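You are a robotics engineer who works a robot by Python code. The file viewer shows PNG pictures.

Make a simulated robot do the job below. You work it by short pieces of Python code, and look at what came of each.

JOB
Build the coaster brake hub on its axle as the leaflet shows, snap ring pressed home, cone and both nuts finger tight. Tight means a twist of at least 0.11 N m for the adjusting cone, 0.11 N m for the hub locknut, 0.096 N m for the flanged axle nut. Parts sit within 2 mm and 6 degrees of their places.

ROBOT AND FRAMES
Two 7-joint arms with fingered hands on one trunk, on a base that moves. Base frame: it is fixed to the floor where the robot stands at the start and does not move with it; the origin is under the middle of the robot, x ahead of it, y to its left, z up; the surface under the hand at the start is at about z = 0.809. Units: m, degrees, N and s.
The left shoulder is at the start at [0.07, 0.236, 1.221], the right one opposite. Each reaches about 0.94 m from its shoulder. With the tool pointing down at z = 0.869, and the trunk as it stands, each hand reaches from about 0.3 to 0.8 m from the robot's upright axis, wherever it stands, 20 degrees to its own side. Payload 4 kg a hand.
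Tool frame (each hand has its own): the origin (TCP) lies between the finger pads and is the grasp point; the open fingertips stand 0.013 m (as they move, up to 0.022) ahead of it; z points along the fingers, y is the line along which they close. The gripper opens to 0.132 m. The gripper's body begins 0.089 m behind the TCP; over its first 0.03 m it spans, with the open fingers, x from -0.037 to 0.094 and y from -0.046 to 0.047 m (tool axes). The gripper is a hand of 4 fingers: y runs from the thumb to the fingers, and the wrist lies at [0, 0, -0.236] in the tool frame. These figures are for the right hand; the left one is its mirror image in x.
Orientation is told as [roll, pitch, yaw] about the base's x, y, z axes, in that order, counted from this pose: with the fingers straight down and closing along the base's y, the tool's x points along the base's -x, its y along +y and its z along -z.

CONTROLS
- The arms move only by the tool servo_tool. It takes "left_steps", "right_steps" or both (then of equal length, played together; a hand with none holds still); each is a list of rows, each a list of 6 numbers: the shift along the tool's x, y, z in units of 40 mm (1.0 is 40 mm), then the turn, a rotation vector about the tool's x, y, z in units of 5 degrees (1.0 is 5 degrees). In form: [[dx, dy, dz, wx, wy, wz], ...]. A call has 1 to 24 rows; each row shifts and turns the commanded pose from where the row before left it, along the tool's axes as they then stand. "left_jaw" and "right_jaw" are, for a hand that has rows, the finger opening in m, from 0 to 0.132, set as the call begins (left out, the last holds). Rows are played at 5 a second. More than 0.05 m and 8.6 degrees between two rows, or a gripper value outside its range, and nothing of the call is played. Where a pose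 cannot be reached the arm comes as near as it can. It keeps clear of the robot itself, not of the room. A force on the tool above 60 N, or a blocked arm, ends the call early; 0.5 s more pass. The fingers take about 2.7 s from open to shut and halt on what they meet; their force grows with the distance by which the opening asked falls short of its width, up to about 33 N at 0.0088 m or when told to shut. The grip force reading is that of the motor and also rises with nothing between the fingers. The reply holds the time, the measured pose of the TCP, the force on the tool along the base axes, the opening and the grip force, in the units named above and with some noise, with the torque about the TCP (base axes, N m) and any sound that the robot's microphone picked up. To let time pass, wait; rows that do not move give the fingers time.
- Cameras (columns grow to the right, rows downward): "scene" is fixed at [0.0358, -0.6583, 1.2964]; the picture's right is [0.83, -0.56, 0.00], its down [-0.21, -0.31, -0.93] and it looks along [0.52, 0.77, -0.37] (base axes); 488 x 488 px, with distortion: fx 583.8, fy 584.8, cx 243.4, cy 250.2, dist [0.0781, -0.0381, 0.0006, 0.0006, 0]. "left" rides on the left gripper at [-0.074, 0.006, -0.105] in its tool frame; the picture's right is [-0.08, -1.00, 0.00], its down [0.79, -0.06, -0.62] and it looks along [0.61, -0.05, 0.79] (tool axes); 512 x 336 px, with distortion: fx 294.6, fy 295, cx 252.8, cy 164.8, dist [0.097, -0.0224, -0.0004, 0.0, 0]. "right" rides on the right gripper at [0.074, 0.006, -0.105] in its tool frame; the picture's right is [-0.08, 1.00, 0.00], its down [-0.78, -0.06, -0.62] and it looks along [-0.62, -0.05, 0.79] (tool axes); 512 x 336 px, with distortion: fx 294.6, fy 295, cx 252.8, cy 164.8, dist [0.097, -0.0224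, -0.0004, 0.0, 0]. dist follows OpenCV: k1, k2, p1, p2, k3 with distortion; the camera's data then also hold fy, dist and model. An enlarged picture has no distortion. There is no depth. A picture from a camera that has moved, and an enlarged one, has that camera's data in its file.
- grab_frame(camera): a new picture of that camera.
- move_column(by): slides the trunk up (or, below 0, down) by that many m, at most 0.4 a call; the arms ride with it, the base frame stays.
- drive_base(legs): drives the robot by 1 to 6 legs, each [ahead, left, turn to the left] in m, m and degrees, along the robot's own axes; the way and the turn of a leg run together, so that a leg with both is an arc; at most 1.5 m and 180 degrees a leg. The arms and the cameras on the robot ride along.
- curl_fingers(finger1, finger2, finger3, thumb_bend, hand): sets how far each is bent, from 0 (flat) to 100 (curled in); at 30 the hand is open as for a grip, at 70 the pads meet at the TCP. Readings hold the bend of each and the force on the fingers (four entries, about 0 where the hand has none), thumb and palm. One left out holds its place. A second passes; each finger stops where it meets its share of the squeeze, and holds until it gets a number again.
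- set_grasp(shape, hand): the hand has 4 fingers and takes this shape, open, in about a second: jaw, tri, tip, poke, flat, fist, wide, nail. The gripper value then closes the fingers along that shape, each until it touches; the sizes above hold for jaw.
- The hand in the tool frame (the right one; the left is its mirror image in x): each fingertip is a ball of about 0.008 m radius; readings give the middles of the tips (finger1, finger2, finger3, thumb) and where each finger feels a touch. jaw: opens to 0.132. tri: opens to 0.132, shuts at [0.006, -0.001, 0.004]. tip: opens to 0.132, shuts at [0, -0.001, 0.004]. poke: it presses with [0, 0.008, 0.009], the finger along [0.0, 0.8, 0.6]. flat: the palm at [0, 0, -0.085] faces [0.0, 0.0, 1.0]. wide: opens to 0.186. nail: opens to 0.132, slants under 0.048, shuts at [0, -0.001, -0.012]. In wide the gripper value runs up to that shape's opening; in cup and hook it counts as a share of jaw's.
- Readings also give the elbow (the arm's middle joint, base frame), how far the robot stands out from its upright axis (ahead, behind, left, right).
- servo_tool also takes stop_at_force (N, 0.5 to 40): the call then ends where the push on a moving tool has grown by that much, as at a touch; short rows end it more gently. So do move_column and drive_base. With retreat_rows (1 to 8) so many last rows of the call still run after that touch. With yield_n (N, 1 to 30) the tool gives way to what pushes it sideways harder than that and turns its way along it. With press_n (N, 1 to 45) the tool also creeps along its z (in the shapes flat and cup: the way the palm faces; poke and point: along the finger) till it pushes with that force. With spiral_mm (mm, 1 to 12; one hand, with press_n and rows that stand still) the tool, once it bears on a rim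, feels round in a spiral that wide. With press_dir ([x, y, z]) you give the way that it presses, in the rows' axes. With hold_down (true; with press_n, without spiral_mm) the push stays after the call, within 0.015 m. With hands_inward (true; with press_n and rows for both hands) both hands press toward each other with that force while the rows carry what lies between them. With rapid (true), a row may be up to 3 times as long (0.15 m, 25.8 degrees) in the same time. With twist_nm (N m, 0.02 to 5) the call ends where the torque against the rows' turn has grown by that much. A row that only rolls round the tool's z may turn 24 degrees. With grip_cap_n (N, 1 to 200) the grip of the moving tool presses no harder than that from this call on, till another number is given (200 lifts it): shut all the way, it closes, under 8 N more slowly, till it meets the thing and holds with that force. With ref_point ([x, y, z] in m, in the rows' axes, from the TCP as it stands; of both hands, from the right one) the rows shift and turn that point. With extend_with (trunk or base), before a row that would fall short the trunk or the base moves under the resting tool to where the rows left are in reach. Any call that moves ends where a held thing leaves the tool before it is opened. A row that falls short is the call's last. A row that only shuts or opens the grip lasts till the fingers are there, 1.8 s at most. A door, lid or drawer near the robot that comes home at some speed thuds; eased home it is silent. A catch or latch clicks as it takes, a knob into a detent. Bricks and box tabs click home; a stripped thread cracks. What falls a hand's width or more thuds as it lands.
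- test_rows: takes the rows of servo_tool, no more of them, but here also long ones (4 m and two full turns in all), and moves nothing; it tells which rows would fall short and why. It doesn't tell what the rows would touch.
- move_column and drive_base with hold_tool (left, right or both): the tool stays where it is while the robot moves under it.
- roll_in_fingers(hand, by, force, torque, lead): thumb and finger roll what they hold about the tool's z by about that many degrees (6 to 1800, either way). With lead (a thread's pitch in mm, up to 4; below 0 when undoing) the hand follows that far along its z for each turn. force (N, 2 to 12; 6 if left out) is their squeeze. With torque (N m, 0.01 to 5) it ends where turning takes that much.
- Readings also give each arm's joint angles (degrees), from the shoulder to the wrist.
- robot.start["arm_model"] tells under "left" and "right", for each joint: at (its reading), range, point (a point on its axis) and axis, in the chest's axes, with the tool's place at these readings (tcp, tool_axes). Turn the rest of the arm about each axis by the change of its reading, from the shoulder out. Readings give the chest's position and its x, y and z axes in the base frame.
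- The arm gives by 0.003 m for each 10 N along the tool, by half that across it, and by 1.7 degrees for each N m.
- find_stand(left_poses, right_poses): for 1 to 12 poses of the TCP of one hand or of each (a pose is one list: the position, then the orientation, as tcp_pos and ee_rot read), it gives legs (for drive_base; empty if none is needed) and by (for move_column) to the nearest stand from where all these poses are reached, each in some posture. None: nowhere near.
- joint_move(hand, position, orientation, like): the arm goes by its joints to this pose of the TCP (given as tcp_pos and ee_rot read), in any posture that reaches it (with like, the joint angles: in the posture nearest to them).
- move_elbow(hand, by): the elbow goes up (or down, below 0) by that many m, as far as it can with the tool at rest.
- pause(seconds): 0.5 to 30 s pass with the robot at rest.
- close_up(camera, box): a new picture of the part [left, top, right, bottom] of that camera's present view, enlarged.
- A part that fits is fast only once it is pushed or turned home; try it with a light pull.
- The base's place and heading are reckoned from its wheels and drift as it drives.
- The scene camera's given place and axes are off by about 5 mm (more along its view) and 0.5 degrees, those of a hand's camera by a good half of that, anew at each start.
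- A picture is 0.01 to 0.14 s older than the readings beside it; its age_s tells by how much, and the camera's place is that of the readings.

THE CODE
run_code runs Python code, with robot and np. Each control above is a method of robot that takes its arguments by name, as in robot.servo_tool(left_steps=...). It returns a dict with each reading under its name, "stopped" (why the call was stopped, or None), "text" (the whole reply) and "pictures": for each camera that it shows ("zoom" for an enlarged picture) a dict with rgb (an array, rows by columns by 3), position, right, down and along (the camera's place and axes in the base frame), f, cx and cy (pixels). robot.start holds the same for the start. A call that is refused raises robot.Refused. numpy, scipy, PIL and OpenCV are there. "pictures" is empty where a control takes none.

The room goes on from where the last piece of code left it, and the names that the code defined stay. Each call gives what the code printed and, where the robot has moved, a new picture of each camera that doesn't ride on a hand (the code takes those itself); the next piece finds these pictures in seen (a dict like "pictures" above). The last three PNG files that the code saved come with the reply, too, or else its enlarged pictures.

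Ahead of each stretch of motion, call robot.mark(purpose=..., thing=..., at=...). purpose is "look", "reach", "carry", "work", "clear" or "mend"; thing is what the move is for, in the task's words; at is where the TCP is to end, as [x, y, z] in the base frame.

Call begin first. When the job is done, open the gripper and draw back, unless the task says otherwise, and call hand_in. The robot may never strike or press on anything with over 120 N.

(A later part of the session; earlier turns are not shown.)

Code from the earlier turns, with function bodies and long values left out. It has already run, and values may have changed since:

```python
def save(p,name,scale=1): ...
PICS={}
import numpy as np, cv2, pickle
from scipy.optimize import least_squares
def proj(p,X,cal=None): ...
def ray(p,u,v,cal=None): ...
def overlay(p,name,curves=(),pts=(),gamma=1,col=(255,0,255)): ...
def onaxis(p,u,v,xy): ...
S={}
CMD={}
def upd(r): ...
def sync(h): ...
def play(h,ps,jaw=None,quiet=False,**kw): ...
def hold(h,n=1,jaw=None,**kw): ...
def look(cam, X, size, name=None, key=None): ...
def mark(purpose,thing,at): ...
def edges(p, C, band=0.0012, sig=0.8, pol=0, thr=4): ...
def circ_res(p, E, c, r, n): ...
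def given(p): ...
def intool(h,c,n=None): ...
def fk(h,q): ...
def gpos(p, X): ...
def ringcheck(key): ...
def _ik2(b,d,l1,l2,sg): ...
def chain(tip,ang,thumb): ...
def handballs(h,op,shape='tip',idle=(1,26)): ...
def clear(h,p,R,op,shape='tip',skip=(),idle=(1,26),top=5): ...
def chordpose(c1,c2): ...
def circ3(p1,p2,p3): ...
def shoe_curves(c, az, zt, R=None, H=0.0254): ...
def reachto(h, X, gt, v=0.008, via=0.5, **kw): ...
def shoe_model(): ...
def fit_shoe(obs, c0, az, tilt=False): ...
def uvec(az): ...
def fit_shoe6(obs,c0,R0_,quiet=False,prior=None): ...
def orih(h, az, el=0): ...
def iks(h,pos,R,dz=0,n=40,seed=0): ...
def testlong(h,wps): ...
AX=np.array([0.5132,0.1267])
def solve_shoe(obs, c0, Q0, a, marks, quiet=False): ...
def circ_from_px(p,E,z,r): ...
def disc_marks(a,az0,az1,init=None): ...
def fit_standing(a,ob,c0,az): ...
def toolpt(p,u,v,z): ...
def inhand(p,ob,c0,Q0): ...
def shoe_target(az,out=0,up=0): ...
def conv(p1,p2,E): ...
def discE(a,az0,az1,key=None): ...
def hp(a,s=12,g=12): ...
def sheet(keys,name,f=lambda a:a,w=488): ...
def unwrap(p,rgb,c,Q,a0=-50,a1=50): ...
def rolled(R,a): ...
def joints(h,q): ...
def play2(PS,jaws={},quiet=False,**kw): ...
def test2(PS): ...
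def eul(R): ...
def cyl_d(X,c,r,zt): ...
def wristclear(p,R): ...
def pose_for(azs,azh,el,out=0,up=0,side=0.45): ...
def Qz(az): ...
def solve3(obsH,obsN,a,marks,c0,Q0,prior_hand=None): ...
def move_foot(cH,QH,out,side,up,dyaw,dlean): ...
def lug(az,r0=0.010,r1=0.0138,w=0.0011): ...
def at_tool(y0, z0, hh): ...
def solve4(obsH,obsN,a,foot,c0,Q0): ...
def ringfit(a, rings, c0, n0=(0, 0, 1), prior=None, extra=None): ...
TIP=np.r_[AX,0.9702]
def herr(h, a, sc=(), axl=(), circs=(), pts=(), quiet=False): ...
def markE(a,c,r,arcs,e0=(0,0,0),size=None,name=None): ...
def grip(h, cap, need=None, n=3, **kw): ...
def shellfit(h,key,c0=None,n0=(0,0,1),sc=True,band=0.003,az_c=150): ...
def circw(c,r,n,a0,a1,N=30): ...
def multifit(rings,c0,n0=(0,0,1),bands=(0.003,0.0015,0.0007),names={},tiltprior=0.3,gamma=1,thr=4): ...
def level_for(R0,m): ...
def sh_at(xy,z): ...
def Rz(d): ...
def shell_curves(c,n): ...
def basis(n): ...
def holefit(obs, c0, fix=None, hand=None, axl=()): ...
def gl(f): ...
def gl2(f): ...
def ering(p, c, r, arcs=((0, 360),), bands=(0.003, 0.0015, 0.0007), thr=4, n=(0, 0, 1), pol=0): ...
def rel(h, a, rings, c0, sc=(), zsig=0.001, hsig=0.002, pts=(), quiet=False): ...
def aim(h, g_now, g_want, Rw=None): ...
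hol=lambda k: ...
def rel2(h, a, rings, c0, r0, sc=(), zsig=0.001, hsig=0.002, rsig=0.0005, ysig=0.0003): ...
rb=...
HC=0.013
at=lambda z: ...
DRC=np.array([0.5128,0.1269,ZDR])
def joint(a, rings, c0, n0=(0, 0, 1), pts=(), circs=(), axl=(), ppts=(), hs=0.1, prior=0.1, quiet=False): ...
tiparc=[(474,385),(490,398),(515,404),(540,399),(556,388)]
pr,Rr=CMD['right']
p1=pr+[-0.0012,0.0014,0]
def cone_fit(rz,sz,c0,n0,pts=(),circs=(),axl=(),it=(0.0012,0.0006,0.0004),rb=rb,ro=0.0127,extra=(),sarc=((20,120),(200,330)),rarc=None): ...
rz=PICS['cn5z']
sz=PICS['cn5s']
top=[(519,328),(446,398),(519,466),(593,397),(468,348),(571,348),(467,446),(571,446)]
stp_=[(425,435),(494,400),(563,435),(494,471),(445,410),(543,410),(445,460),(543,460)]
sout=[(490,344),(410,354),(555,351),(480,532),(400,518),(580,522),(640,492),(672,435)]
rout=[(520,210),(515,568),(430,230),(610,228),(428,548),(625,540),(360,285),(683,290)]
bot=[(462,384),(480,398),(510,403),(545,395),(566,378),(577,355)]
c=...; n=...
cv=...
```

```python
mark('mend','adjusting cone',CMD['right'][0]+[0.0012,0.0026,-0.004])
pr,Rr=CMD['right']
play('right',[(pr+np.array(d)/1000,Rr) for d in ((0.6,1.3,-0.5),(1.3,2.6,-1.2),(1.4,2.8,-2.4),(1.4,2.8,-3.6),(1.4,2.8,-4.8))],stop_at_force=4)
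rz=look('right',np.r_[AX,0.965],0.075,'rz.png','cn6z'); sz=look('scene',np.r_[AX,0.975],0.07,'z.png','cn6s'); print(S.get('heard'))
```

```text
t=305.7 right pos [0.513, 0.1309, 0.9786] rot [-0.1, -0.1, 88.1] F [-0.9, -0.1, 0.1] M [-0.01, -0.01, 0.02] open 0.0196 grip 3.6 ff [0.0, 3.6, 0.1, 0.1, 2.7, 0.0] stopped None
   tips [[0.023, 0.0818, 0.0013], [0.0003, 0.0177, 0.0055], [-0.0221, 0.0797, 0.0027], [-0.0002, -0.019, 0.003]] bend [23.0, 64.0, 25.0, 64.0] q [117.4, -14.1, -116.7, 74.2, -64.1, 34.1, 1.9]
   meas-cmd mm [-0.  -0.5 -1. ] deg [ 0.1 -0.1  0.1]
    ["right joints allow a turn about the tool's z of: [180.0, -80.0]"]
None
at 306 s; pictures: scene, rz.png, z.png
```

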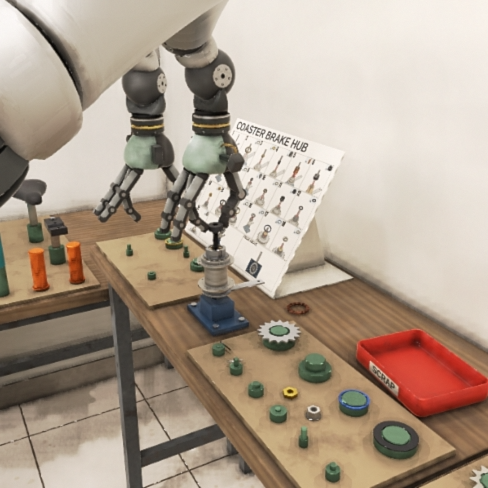

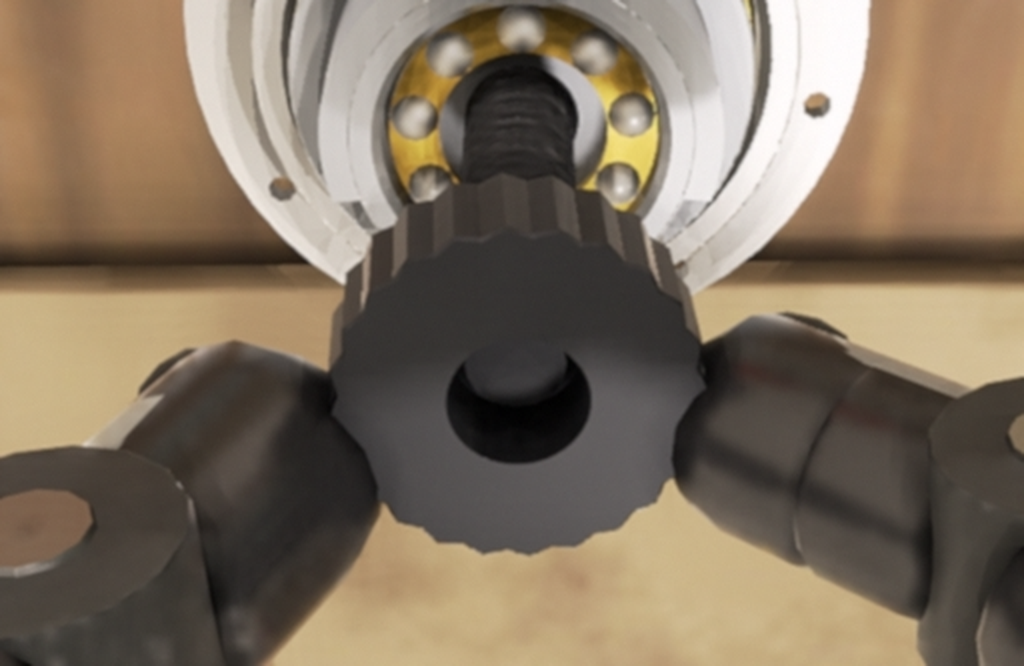

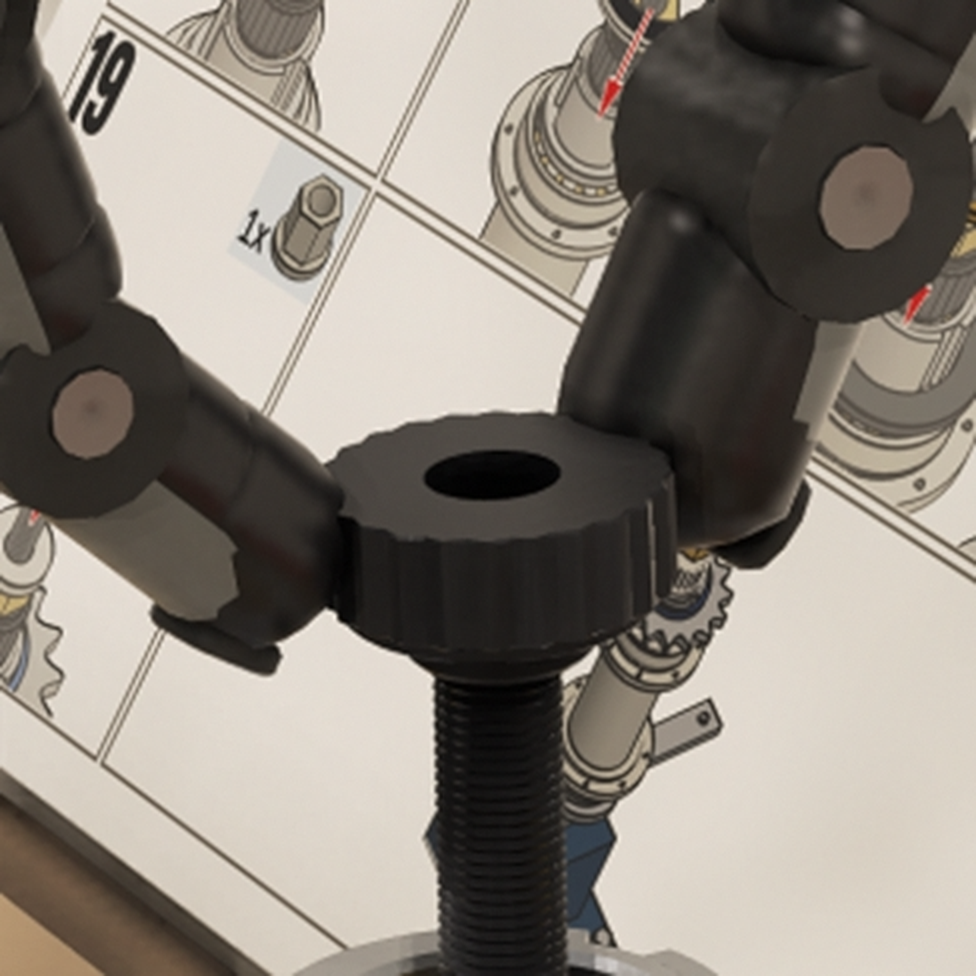

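```python
mark('carry','adjusting cone',[0.513,0.131,0.946])
pr,Rr=CMD['right']; p1=pr+[0.0002,0,0]
play('right',[(p1-[0,0,d/1000],Rr) for d in (1.5,3,5,7,9,12,15,18,21,24,26,28,30,32,34)],stop_at_force=2.5)
rz=look('right',S['right_tcp_pos']+np.array([0,-0.003,-0.008]),0.075,'rz.png','cn7z'); sz=look('scene',np.r_[AX,0.958],0.07,'z.png','cn7s'); print(S.get('heard'))
```

```text
t=309.1 right pos [0.5135, 0.1307, 0.9506] rot [-0.1, -0.1, 88.1] F [-0.2, 0.0, 1.3] M [-0.01, 0.01, 0.0] open 0.0199 grip 4.4 ff [0.0, 3.7, 0.0, 0.1, 3.8, 0.0] stopped stopped in row 14 (right hand): the force on the tool changed by as much as was asked; the commanded pose now lies on the row's line, as far along as the tool got
   tips [[0.0232, 0.0863, -0.0001], [-0.001, 0.0172, 0.0052], [-0.0226, 0.0863, -0.0001], [-0.0002, -0.019, 0.003]] bend [19.0, 64.0, 19.0, 64.0] q [114.4, -14.5, -117.8, 74.1, -62.8, 31.4, 2.4]
   meas-cmd mm [0. 0. 0.] deg [0. 0. 0.]
    ["right joints allow a turn about the tool's z of: [180.0, -80.0]", "stopped in row 14 (right hand): the force on the tool changed by as much as was asked; the commanded pose now lies on the row's line, as far along as the tool got"]
None
at 309 s; pictures: scene, rz.png, z.png
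```

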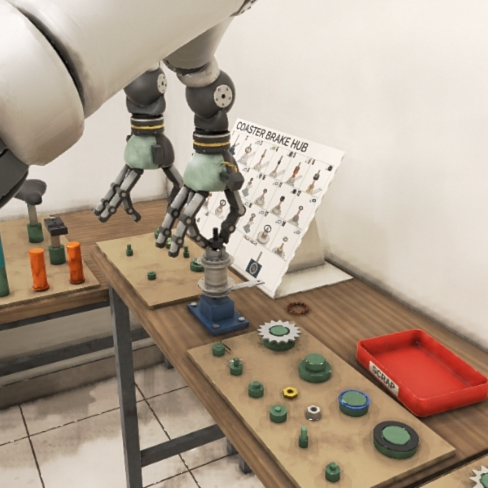

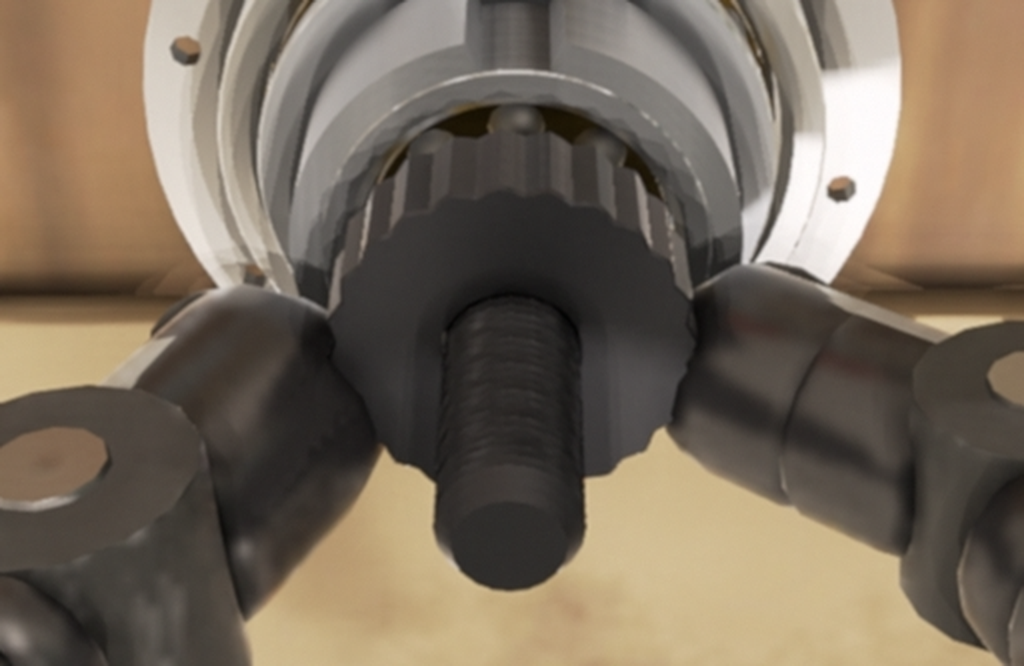

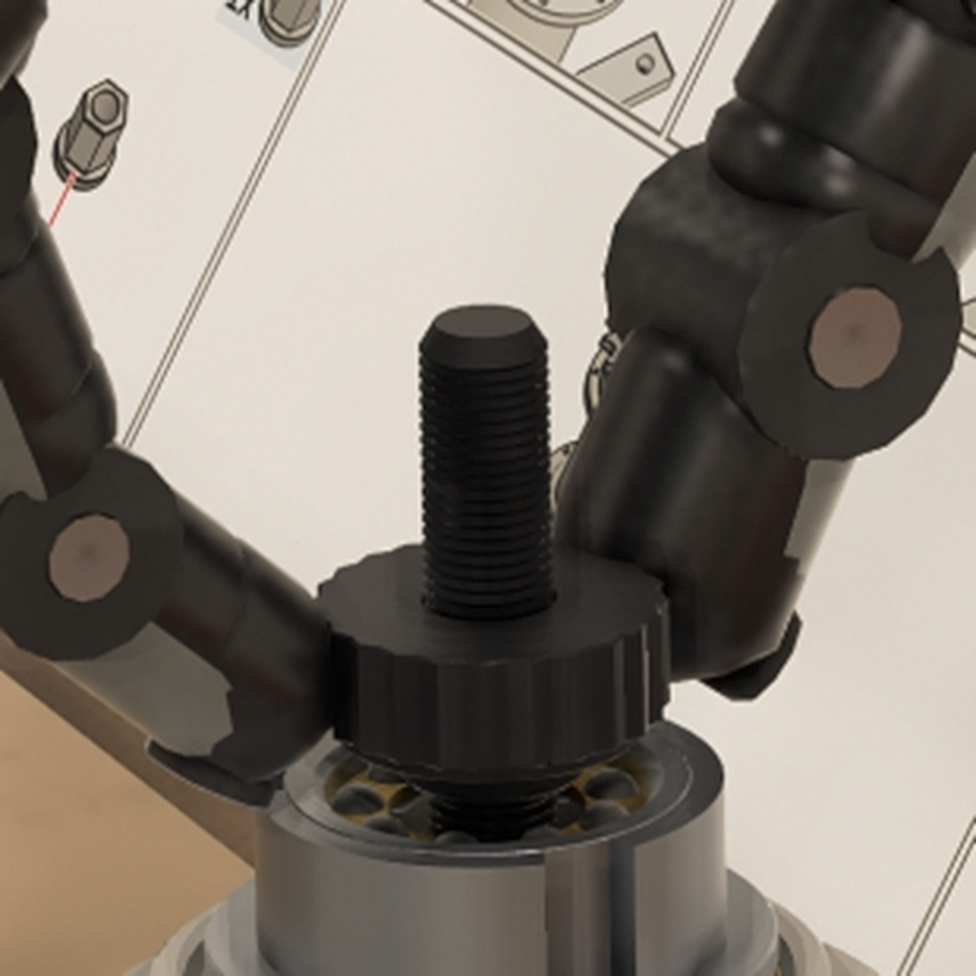

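```python
sz=PICS['cn7s']; print(onaxis(sz,490,600,AX))
hold('right',1,jaw=0.033)
rz=look('right',S['right_tcp_pos']+np.array([0,-0.003,-0.008]),0.075,'rz.png','cn8z'); sz=look('scene',np.r_[AX,0.958],0.07,'z.png','cn8s'); print(S.get('heard'))
```

```text
[0.5132 0.1267 0.949 ]
t=310.8 right pos [0.513, 0.1308, 0.9509] rot [-0.1, -0.1, 88.1] F [0.2, 0.2, 0.0] M [-0.01, 0.0, 0.01] open 0.0331 grip 0.0 ff [0.0, 0.0, 0.1, 0.0, 0.0, 0.0] stopped None
   tips [[0.0223, 0.1023, -0.0124], [0.0005, 0.0248, 0.0051], [-0.0242, 0.1, -0.0097], [-0.0001, -0.0272, 0.0041]] bend [1.0, 60.0, 4.0, 60.0] q [114.4, -14.5, -117.7, 74.2, -62.8, 31.3, 2.5]
   meas-cmd mm [-0.5  0.1  0.3] deg [0. 0. 0.]
    ["right joints allow a turn about the tool's z of: [180.0, -80.0]"]
None
at 311 s; pictures: scene, rz.png, z.png
```

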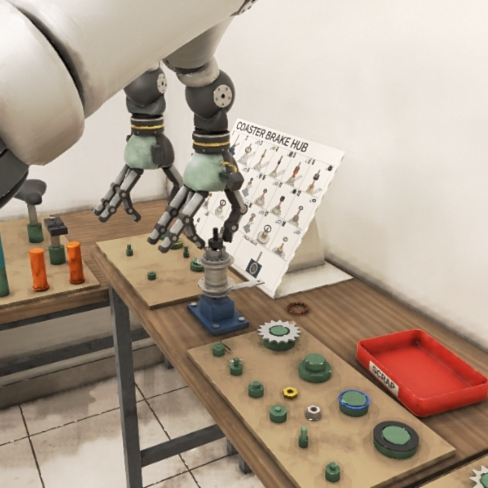

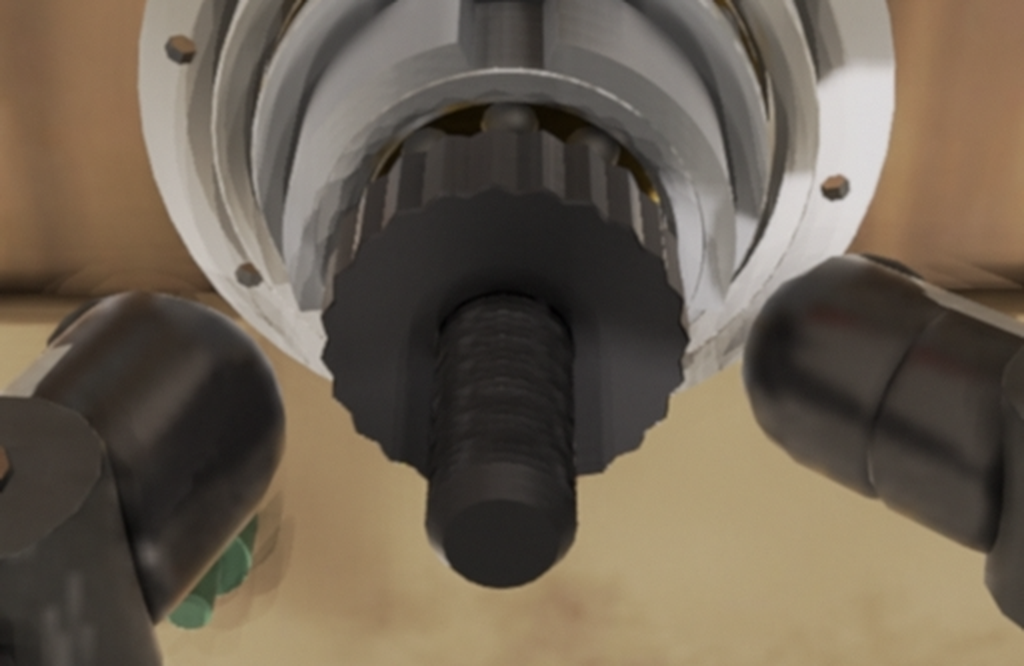

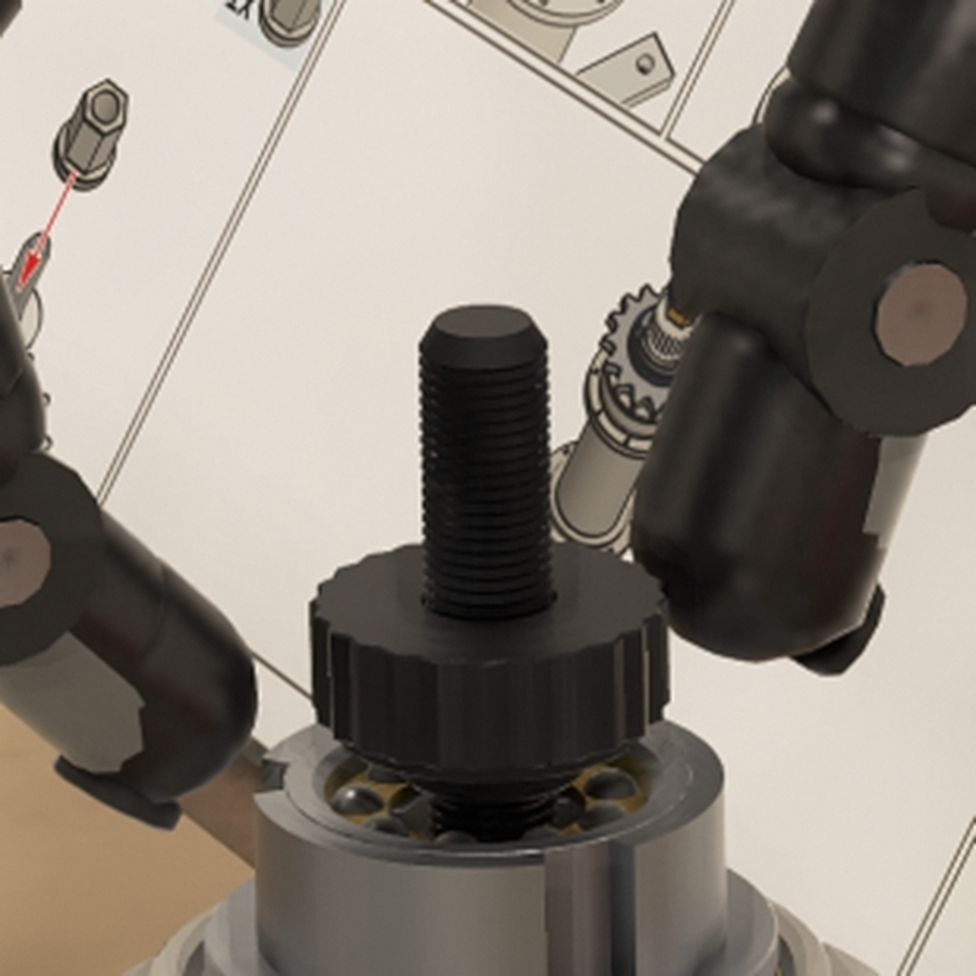

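```python
rz=PICS['cn8z']; sz=PICS['cn8s']; q,Rt=rz['tcp']; ft=np.array(S['right_fingertips'])
print([proj(rz,hol(k)).round() for k in range(8)])
e=herr('right',rz,sc=[(sz,ft[3],765,530),(sz,ft[1],143,690)],axl=[(503,480),(507,320)],pts=[(TIP,501,543),(hol(3),835,187),(hol(0),248,273),(hol(7),181,49)])
tcp=q+e; print('true tcp',tcp,'axis in tool',Rt.T@(np.r_[AX,0.949]-tcp)*1000)
```

```text
[array([252., 285.]), array([450., 400.]), array([678., 368.]), array([833., 201.]), array([817., -37.]), array([ 601., -199.]), array([ 322., -151.]), array([185.,  63.])]
hand err [-0.1  1.4 -0. ] res [ 0.28  0.33  0.44 -0.03 -0.01 -0.14] 0.44
true tcp [0.5129 0.1322 0.9509] axis in tool [ 5.4847 -0.453   1.8498]
at 311 s; pictures: none, as the robot has not moved
```

```python
pr,Rr=CMD['right']; p1=pr+np.array([0.0003,-0.0051,-0.0006])
mark('work','adjusting cone',p1)
play('right',[((pr+p1)/2,Rr),(p1,Rr)])
rz=look('right',np.r_[AX,0.945],0.075,None,'cn9z'); q,Rt=rz['tcp']; print('tip px',proj(rz,TIP))
save(rz,'rz.png',2)
```

```text
t=311.6 right pos [0.514, 0.1274, 0.9484] rot [-0.1, -0.1, 88.1] F [-0.2, -0.1, 0.8] M [0.01, 0.0, 0.02] open 0.0331 grip 0.0 ff [0.0, 0.1, 0.0, 0.1, 0.1, 0.0] stopped None
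   tips [[0.0223, 0.1023, -0.0124], [0.0005, 0.0248, 0.0051], [-0.0228, 0.1025, -0.0129], [-0.0001, -0.0272, 0.0041]] bend [1.0, 60.0, 1.0, 60.0] q [114.4, -13.7, -117.7, 75.1, -62.7, 30.9, 2.5]
   meas-cmd mm [ 0.2  1.8 -1.6] deg [0. 0. 0.]
    ["right joints allow a turn about the tool's z of: [180.0, -90.0]"]
tip px [513.0684 563.8359]
at 312 s; pictures: scene, rz.png
```

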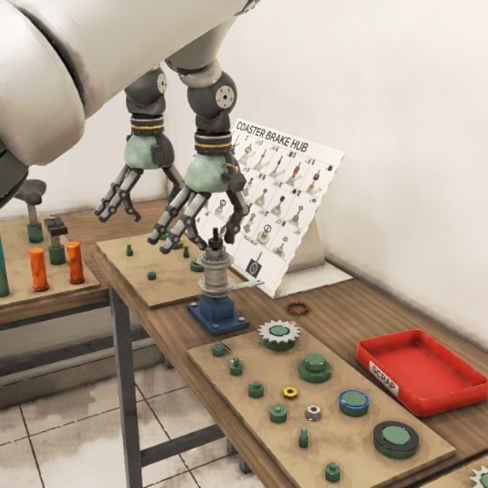

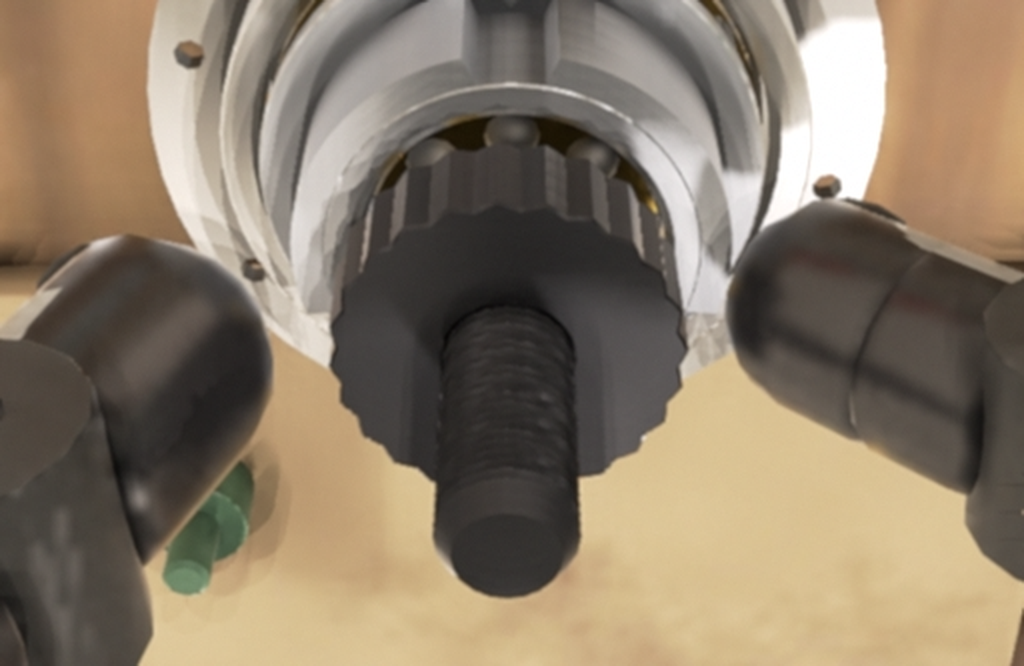

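```python
sz=look('scene',np.r_[AX,0.958],0.07,None,'cn9s')
e=herr('right',rz,axl=[(507,490),(509,330)],pts=[(TIP,507,555),(hol(3),827,186),(hol(0),253,269),(hol(7),189,54)])
tcp=q+e; g=Rt.T@(np.r_[AX,0.949]-tcp); print('true tcp',tcp,'axis in tool',g*1000)
if abs(g[0])<0.0018:
    r=robot.roll_in_fingers(hand='right',by=720,force=6,torque=0.17,lead=0.3); upd(r); print(r['text'])
    rz=look('right',np.r_[AX,0.945],0.075,'rz.png','cn10z'); sz=look('scene',np.r_[AX,0.958],0.07,'z.png','cn10s')
```

```text
hand err [-0.2  0.1  0.7] res [ 0.12 -0.02] 0.12
true tcp [0.5138 0.1275 0.9491] axis in tool [0.8092 0.5278 0.141 ]
t: 361.4
left_tcp_pos: [0.4906, 0.3135, 0.9508]
left_ee_rot: [-0.4, 0.0, 82.7]
left_force: [-0.2, -0.5, 0.5]
left_mean force: [-0.02, 0.12, -0.14]
left_moment: [0.02, -0.01, 0.02]
left_opening: 0.0499
left_grasp_force: 0.0
left_shape: tip
left_bend: [4.0, 55.0, 2.0, 55.0]
left_finger forces: [0.1, 0.1, 0.0, 0.0, 0.0, 0.0]
left_fingertips: [[-0.0229, 0.099, -0.0089], [0.0003, 0.0318, 0.0049], [0.0229, 0.1009, -0.0097], [0.0001, -0.0345, 0.0032]]
left_joint angles: [126.4, 50.3, -132.2, 112.7, -69.6, 15.3, -40.5]
left_elbow: [0.2764, 0.4902, 1.3523]
right_tcp_pos: [0.5128, 0.1263, 0.9475]
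right_ee_rot: [-0.6, 0.5, 87.5]
right_force: [-0.6, 0.6, 0.3]
right_mean force: [-0.1, 0.33, -0.05]
right_moment: [-0.01, -0.01, -0.03]
right_opening: 0.029
right_grasp_force: 0.1
right_shape: tip
right_bend: [2.0, 61.0, 3.0, 61.0]
right_finger forces: [0.0, 0.0, 0.0, 0.0, 0.0, 0.0]
right_fingertips: [[0.0231, 0.1006, -0.011], [-0.0002, 0.0235, 0.0056], [-0.0223, 0.0987, -0.0093], [-0.0005, -0.0241, 0.0028]]
right_joint angles: [113.6, -13.7, -116.7, 74.8, -64.5, 29.7, 2.4]
right_elbow: [0.3815, -0.1248, 1.3434]
trunk travel left (down, up): [-0.704, 0.236]
robot x, y, heading: [-0.0017, 0.0027, -0.1]
stands out: [0.58, 0.288, 0.574, 0.303]
chest position: [0.0041, 0.0024, 1.2252]
chest axes: [[1.0, 0.0, -0.0037], [0.0, 1.0, -0.0019], [0.0037, 0.0019, 1.0]]
fingers rolled: 720.0
strokes: 6
at 361 s; pictures: scene, rz.png, z.png
```

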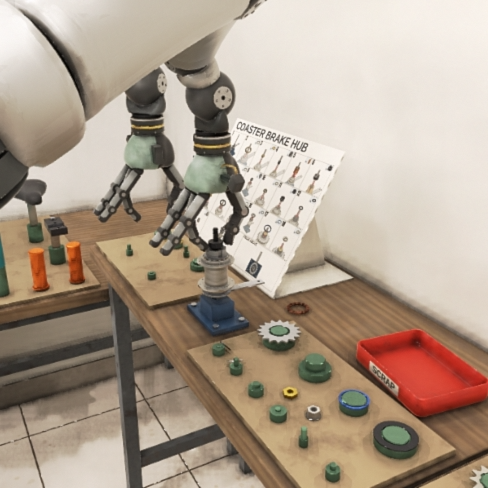

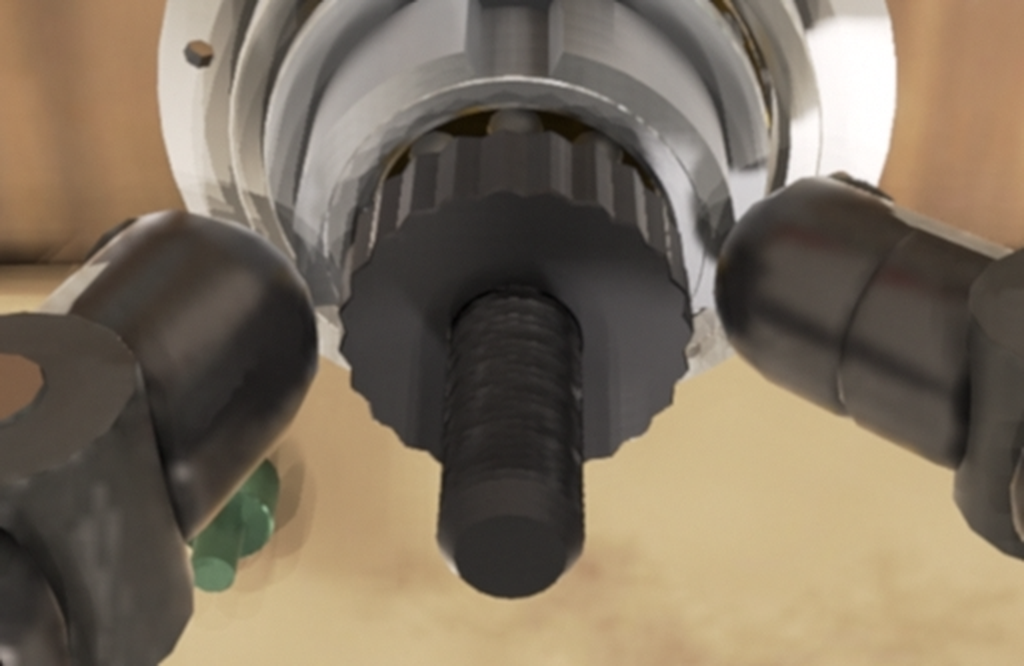

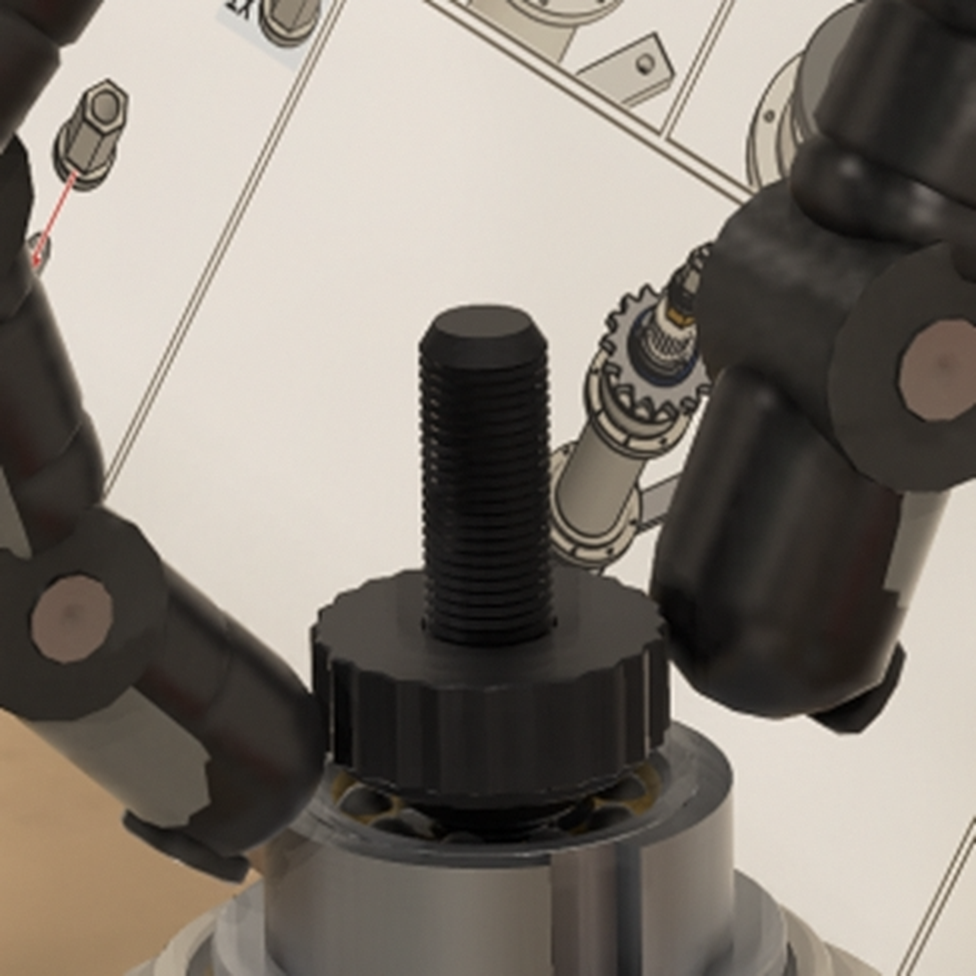

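```python
r=robot.roll_in_fingers(hand='right',by=1440,force=6,torque=0.17,lead=0.02); upd(r); print('\n'.join(l for l in r['text'].split('\n') if not l.startswith('left')))
rz=look('right',np.r_[AX,0.945],0.075,'rz.png','cn11z'); sz=look('scene',np.r_[AX,0.958],0.07,'z.png','cn11s')
```

```text
t: 431.2
right_tcp_pos: [0.5132, 0.1268, 0.9486]
right_ee_rot: [-0.7, 0.4, 9.2]
right_force: [0.6, 0.8, 0.5]
right_mean force: [0.02, -0.37, 0.89]
right_moment: [0.0, -0.02, -0.02]
right_opening: 0.0303
right_grasp_force: 0.1
right_shape: tip
right_bend: [3.0, 61.0, 1.0, 61.0]
right_finger forces: [0.0, 0.1, 0.0, 0.0, 0.0, 0.0]
right_fingertips: [[0.0224, 0.1018, -0.0094], [0.0003, 0.0212, 0.0049], [-0.0228, 0.1018, -0.0122], [-0.0005, -0.0241, 0.0028]]
right_joint angles: [102.1, -12.0, -100.6, 67.1, -83.2, 15.9, 69.7]
right_elbow: [0.3977, -0.1332, 1.29]
trunk travel left (down, up): [-0.704, 0.236]
robot x, y, heading: [-0.0017, 0.0027, -0.1]
stands out: [0.563, 0.288, 0.574, 0.302]
chest position: [0.0042, 0.0024, 1.2252]
chest axes: [[1.0, 0.0, -0.0037], [0.0, 1.0, -0.0019], [0.0037, 0.0019, 1.0]]
fingers rolled: 798.0
strokes: 8
at 431 s; pictures: scene, rz.png, z.png
```

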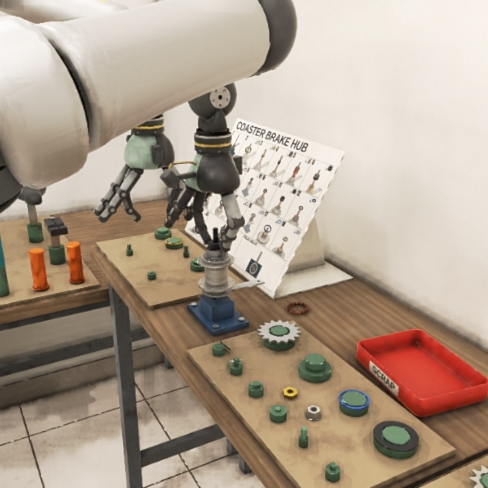

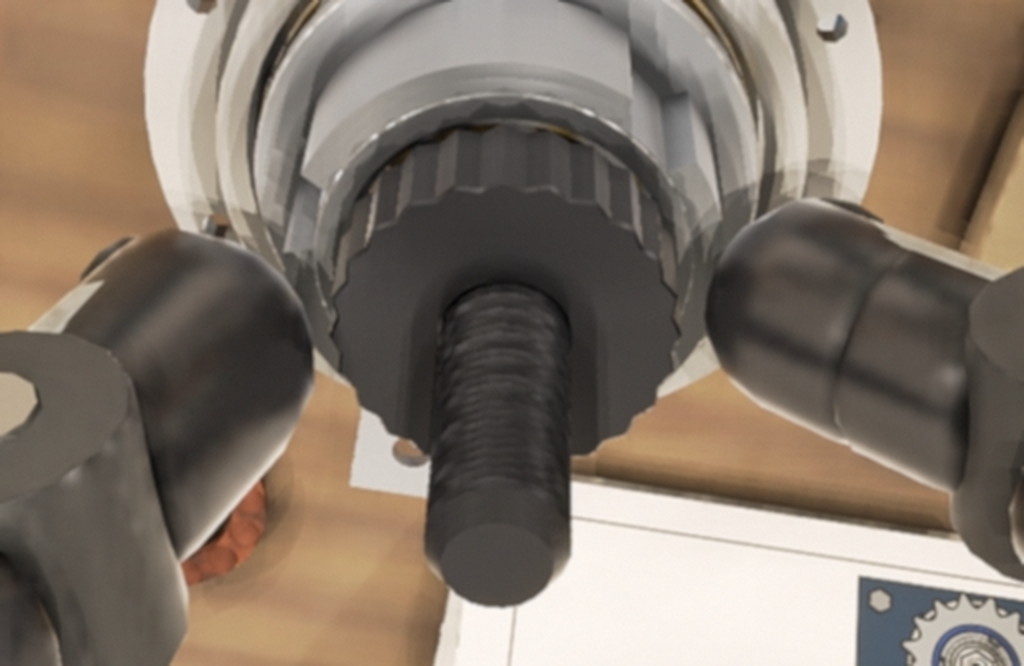

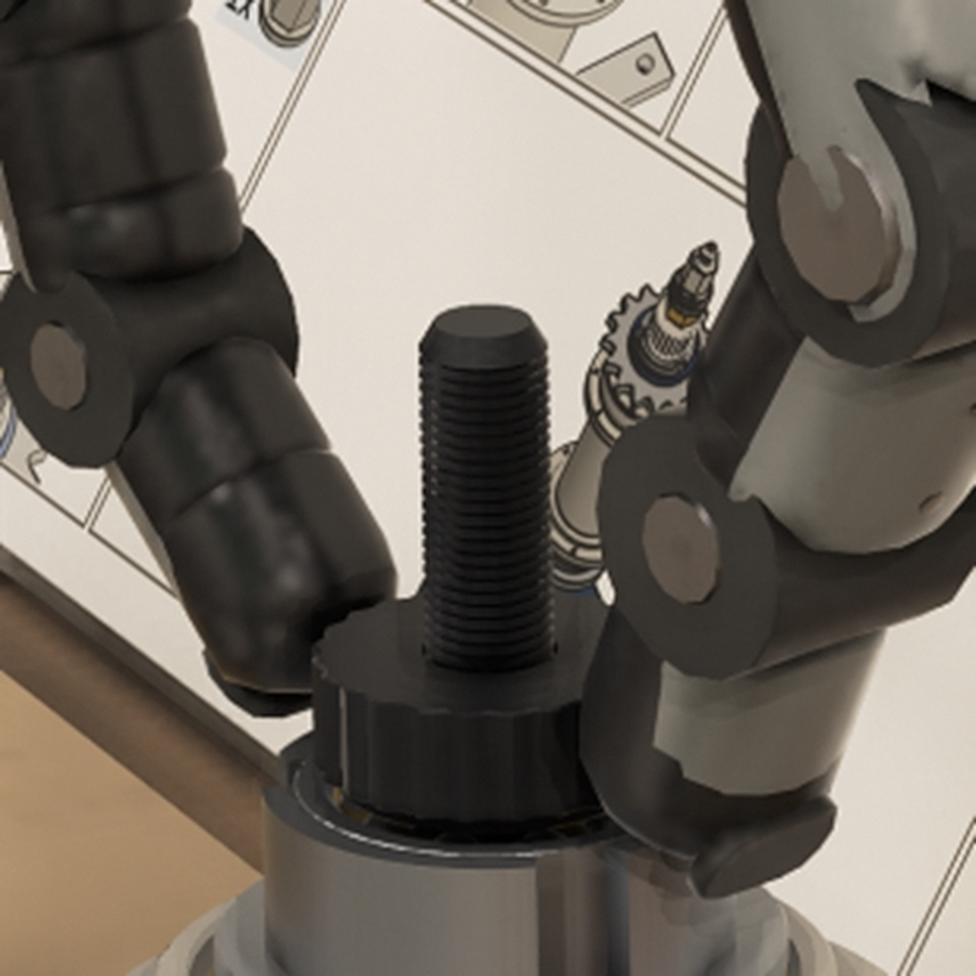

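```python
print(r['stopped']); print([k for k in r if not k.startswith(('left_','right_'))]); print(r['text'][-400:]); print(onaxis(PICS['cn11s'],490,653,AX))
```

```text
None
['stopped', 'text', 't', 'trunk travel left (down, up)', 'robot x, y, heading', 'stands out', 'chest position', 'chest axes', 'fingers rolled', 'strokes', 'pictures']
1, 0.0028]]
right_joint angles: [102.1, -12.0, -100.6, 67.1, -83.2, 15.9, 69.7]
right_elbow: [0.3977, -0.1332, 1.29]
trunk travel left (down, up): [-0.704, 0.236]
robot x, y, heading: [-0.0017, 0.0027, -0.1]
stands out: [0.563, 0.288, 0.574, 0.302]
chest position: [0.0042, 0.0024, 1.2252]
chest axes: [[1.0, 0.0, -0.0037], [0.0, 1.0, -0.0019], [0.0037, 0.0019, 1.0]]
fingers rolled: 798.0
strokes: 8
[0.5132 0.1267 0.9449]
at 431 s; pictures: none, as the robot has not moved
```

```python
print(r['text'][:900]); print({k:v for k,v in r.items() if k.startswith('right_') and k not in ('right_fingertips',)})
```

```text
t: 431.2
left_tcp_pos: [0.4906, 0.3135, 0.9508]
left_ee_rot: [-0.4, 0.0, 82.7]
left_force: [-0.5, 1.0, 0.7]
left_mean force: [0.04, -0.15, 0.22]
left_moment: [-0.01, -0.01, 0.0]
left_opening: 0.0499
left_grasp_force: 0.0
left_shape: tip
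left_bend: [4.0, 55.0, 2.0, 55.0]
left_finger forces: [0.1, 0.1, 0.0, 0.0, 0.0, 0.1]
left_fingertips: [[-0.0229, 0.099, -0.0089], [0.0003, 0.0318, 0.0049], [0.0229, 0.1009, -0.0097], [0.0001, -0.0345, 0.0032]]
left_joint angles: [126.5, 50.3, -132.2, 112.7, -69.6, 15.3, -40.5]
left_elbow: [0.2764, 0.4902, 1.3523]
right_tcp_pos: [0.5132, 0.1268, 0.9486]
right_ee_rot: [-0.7, 0.4, 9.2]
right_force: [0.6, 0.8, 0.5]
right_mean force: [0.02, -0.37, 0.89]
right_moment: [0.0, -0.02, -0.02]
right_opening: 0.0303
right_grasp_force: 0.1
right_shape: tip
right_bend: [3.0, 61.0, 1.0, 61.0]
right_finger forces: [0.0, 0.1, 0.0, 0.0, 0.0, 0.0]
right_fingertips: [[0.0224,
{'right_tcp_pos': [0.5132, 0.1268, 0.9486], 'right_ee_rot': [-0.7, 0.4, 9.2], 'right_force': [0.6, 0.8, 0.5], 'right_mean force': [0.02, -0.37, 0.89], 'right_moment': [0.0, -0.02, -0.02], 'right_opening': 0.0303, 'right_grasp_force': 0.1, 'right_shape': 'tip', 'right_bend': [3.0, 61.0, 1.0, 61.0], 'right_finger forces': [0.0, 0.1, 0.0, 0.0, 0.0, 0.0], 'right_joint angles': [102.1, -12.0, -100.6, 67.1, -83.2, 15.9, 69.7], 'right_elbow': [0.3977, -0.1332, 1.29]}
at 431 s; pictures: none, as the robot has not moved
```

```python
sync('right'); pr,Rr=CMD['right']; p1=pr+[0,0,-0.0009]
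play('right',[(p1,Rr)]*3,jaw=0.0,grip_cap_n=16)
ff=S['right_finger forces']
if not(ff[1]>9 and ff[4]>9): hold('right',3)
print(S.get('right_touch')); M0=np.array(S['right_moment'])
def twist(h,total,step,tq,**kw):
    p,Rc=CMD[h]; k=int(round(abs(total)/step)); sg=np.sign(total)
    r=play(h,[(p,Rc@Rz(sg*step*(i+1))) for i in range(k)],twist_nm=tq,**kw); return r
r=twist('right',66,3,0.16); print(r['stopped'],S['right_moment'],S.get('heard'))
```

```text
t=432.9 right pos [0.5132, 0.1268, 0.9483] rot [-0.7, 0.5, 9.3] F [0.3, 0.2, 1.1] M [0.06, 0.0, 0.02] open 0.0228 grip 16.3 ff [0.0, 14.0, 0.0, 0.0, 13.6, 0.0] stopped None
   tips [[0.0232, 0.0872, -0.0014], [0.0004, 0.017, 0.0052], [-0.0231, 0.0897, -0.001], [0.0001, -0.0199, 0.0028]] bend [16.0, 65.0, 15.0, 63.0] q [102.1, -12.0, -100.6, 67.2, -83.2, 15.9, 69.6]
   meas-cmd mm [0.  0.  0.6] deg [-0.02  0.1   0.1 ]
    ["right joints allow a turn about the tool's z of: [100.0, -190.0]"]
[None, [0.0004, 0.0124, 0.005], None, [0.0006, -0.0131, 0.0027]]
t=440.2 right pos [0.5142, 0.1256, 0.9487] rot [-0.5, -0.8, -56.9] F [0.5, -1.7, 3.3] M [0.01, 0.03, 0.13] open 0.0224 grip 16.2 ff [0.1, 15.4, 0.1, 0.1, 15.7, 0.0] stopped None
   tips [[0.0233, 0.0783, 0.0039], [-0.0008, 0.017, 0.0047], [-0.0231, 0.0766, 0.0033], [0.0003, -0.02, 0.0026]] bend [27.0, 65.0, 27.0, 63.0] q [108.8, -13.0, -110.4, 71.1, -73.2, 24.9, 141.2]
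   meas-cmd mm [ 1.  -1.2  1. ] deg [-0.19 -0.3  -0.1 ]
    ["right joints allow a turn about the tool's z of: [30.0, -120.0]"]
None [0.01, 0.03, 0.13] None
at 440 s; pictures: scene
```

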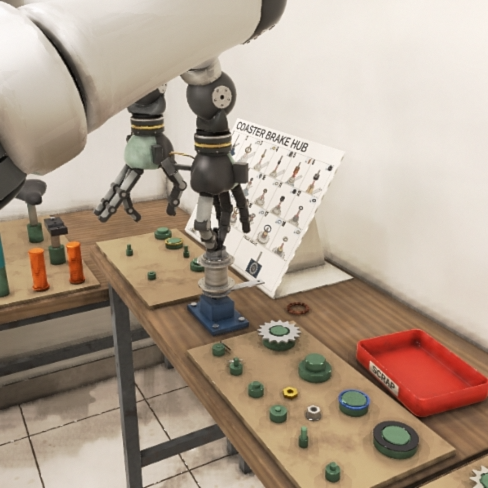

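```python
g_=robot.grab_frame(camera='right'); print([k for k in g_]); 
rz=look('right',np.r_[AX,0.945],0.075,'rz.png','cn12z'); sz=look('scene',np.r_[AX,0.958],0.07,'z.png','cn12s')
t_=robot.test_rows(right_steps=[[0,0,0,0,0,0]]); print([k for k in t_])
```

```text
['stopped', 'text', 'taken', 'pictures']
['stopped', 'text', 'every row is in reach', 'right fingertips at the last pose, as now bent (base frame)', 'pictures']
at 440 s; pictures: scene, rz.png, z.png
```

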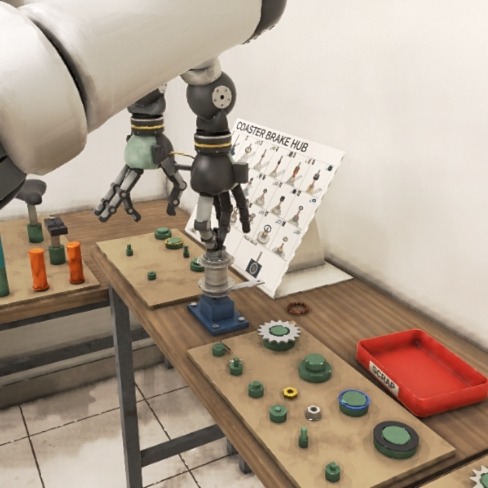

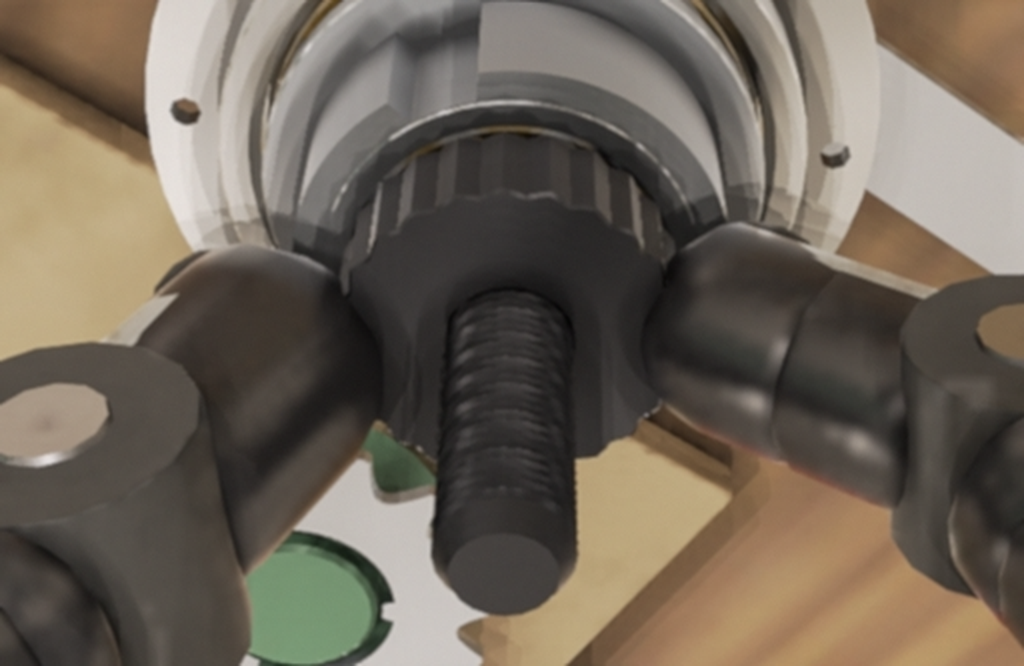

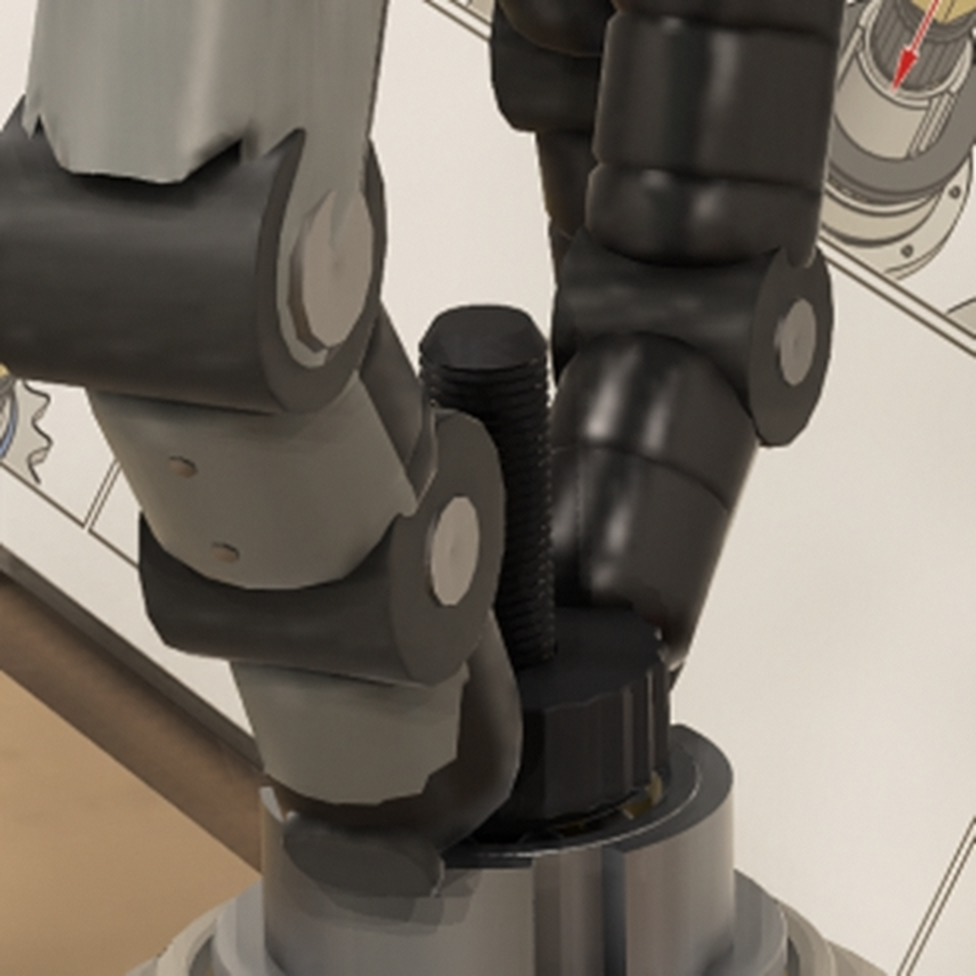

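```python
from scipy.ndimage import map_coordinates
def unroll(p,c,r,az,zs):
    im=p['rgb'].astype(float).mean(2); out=np.zeros((len(zs),len(az)))
    for i,z_ in enumerate(zs):
        for j,a_ in enumerate(az):
            u,v=proj(p,np.r_[c[:2]+r*uvec(a_)[:2],z_]); out[i,j]=map_coordinates(im,[[v/p['scale']-0.25],[u/p['scale']-0.25]],order=1)[0]
    return out
from PIL import Image
rows=[]
for k,zt in (('cn8s',0.949),('cn10s',0.947),('cn11s',0.9449),('cn12s',0.9449)):
    o=unroll(PICS[k],AX,0.0127,np.arange(170,320,0.2),np.linspace(zt+0.002,zt-0.011,100)); rows.append(np.clip(o/90,0,1)**0.8*255); rows.append(np.full((6,o.shape[1]),255))
Image.fromarray(np.vstack(rows).astype(np.uint8)).resize((1500,848)).save('u.png')
```

```text
at 440 s; pictures: u.png
```

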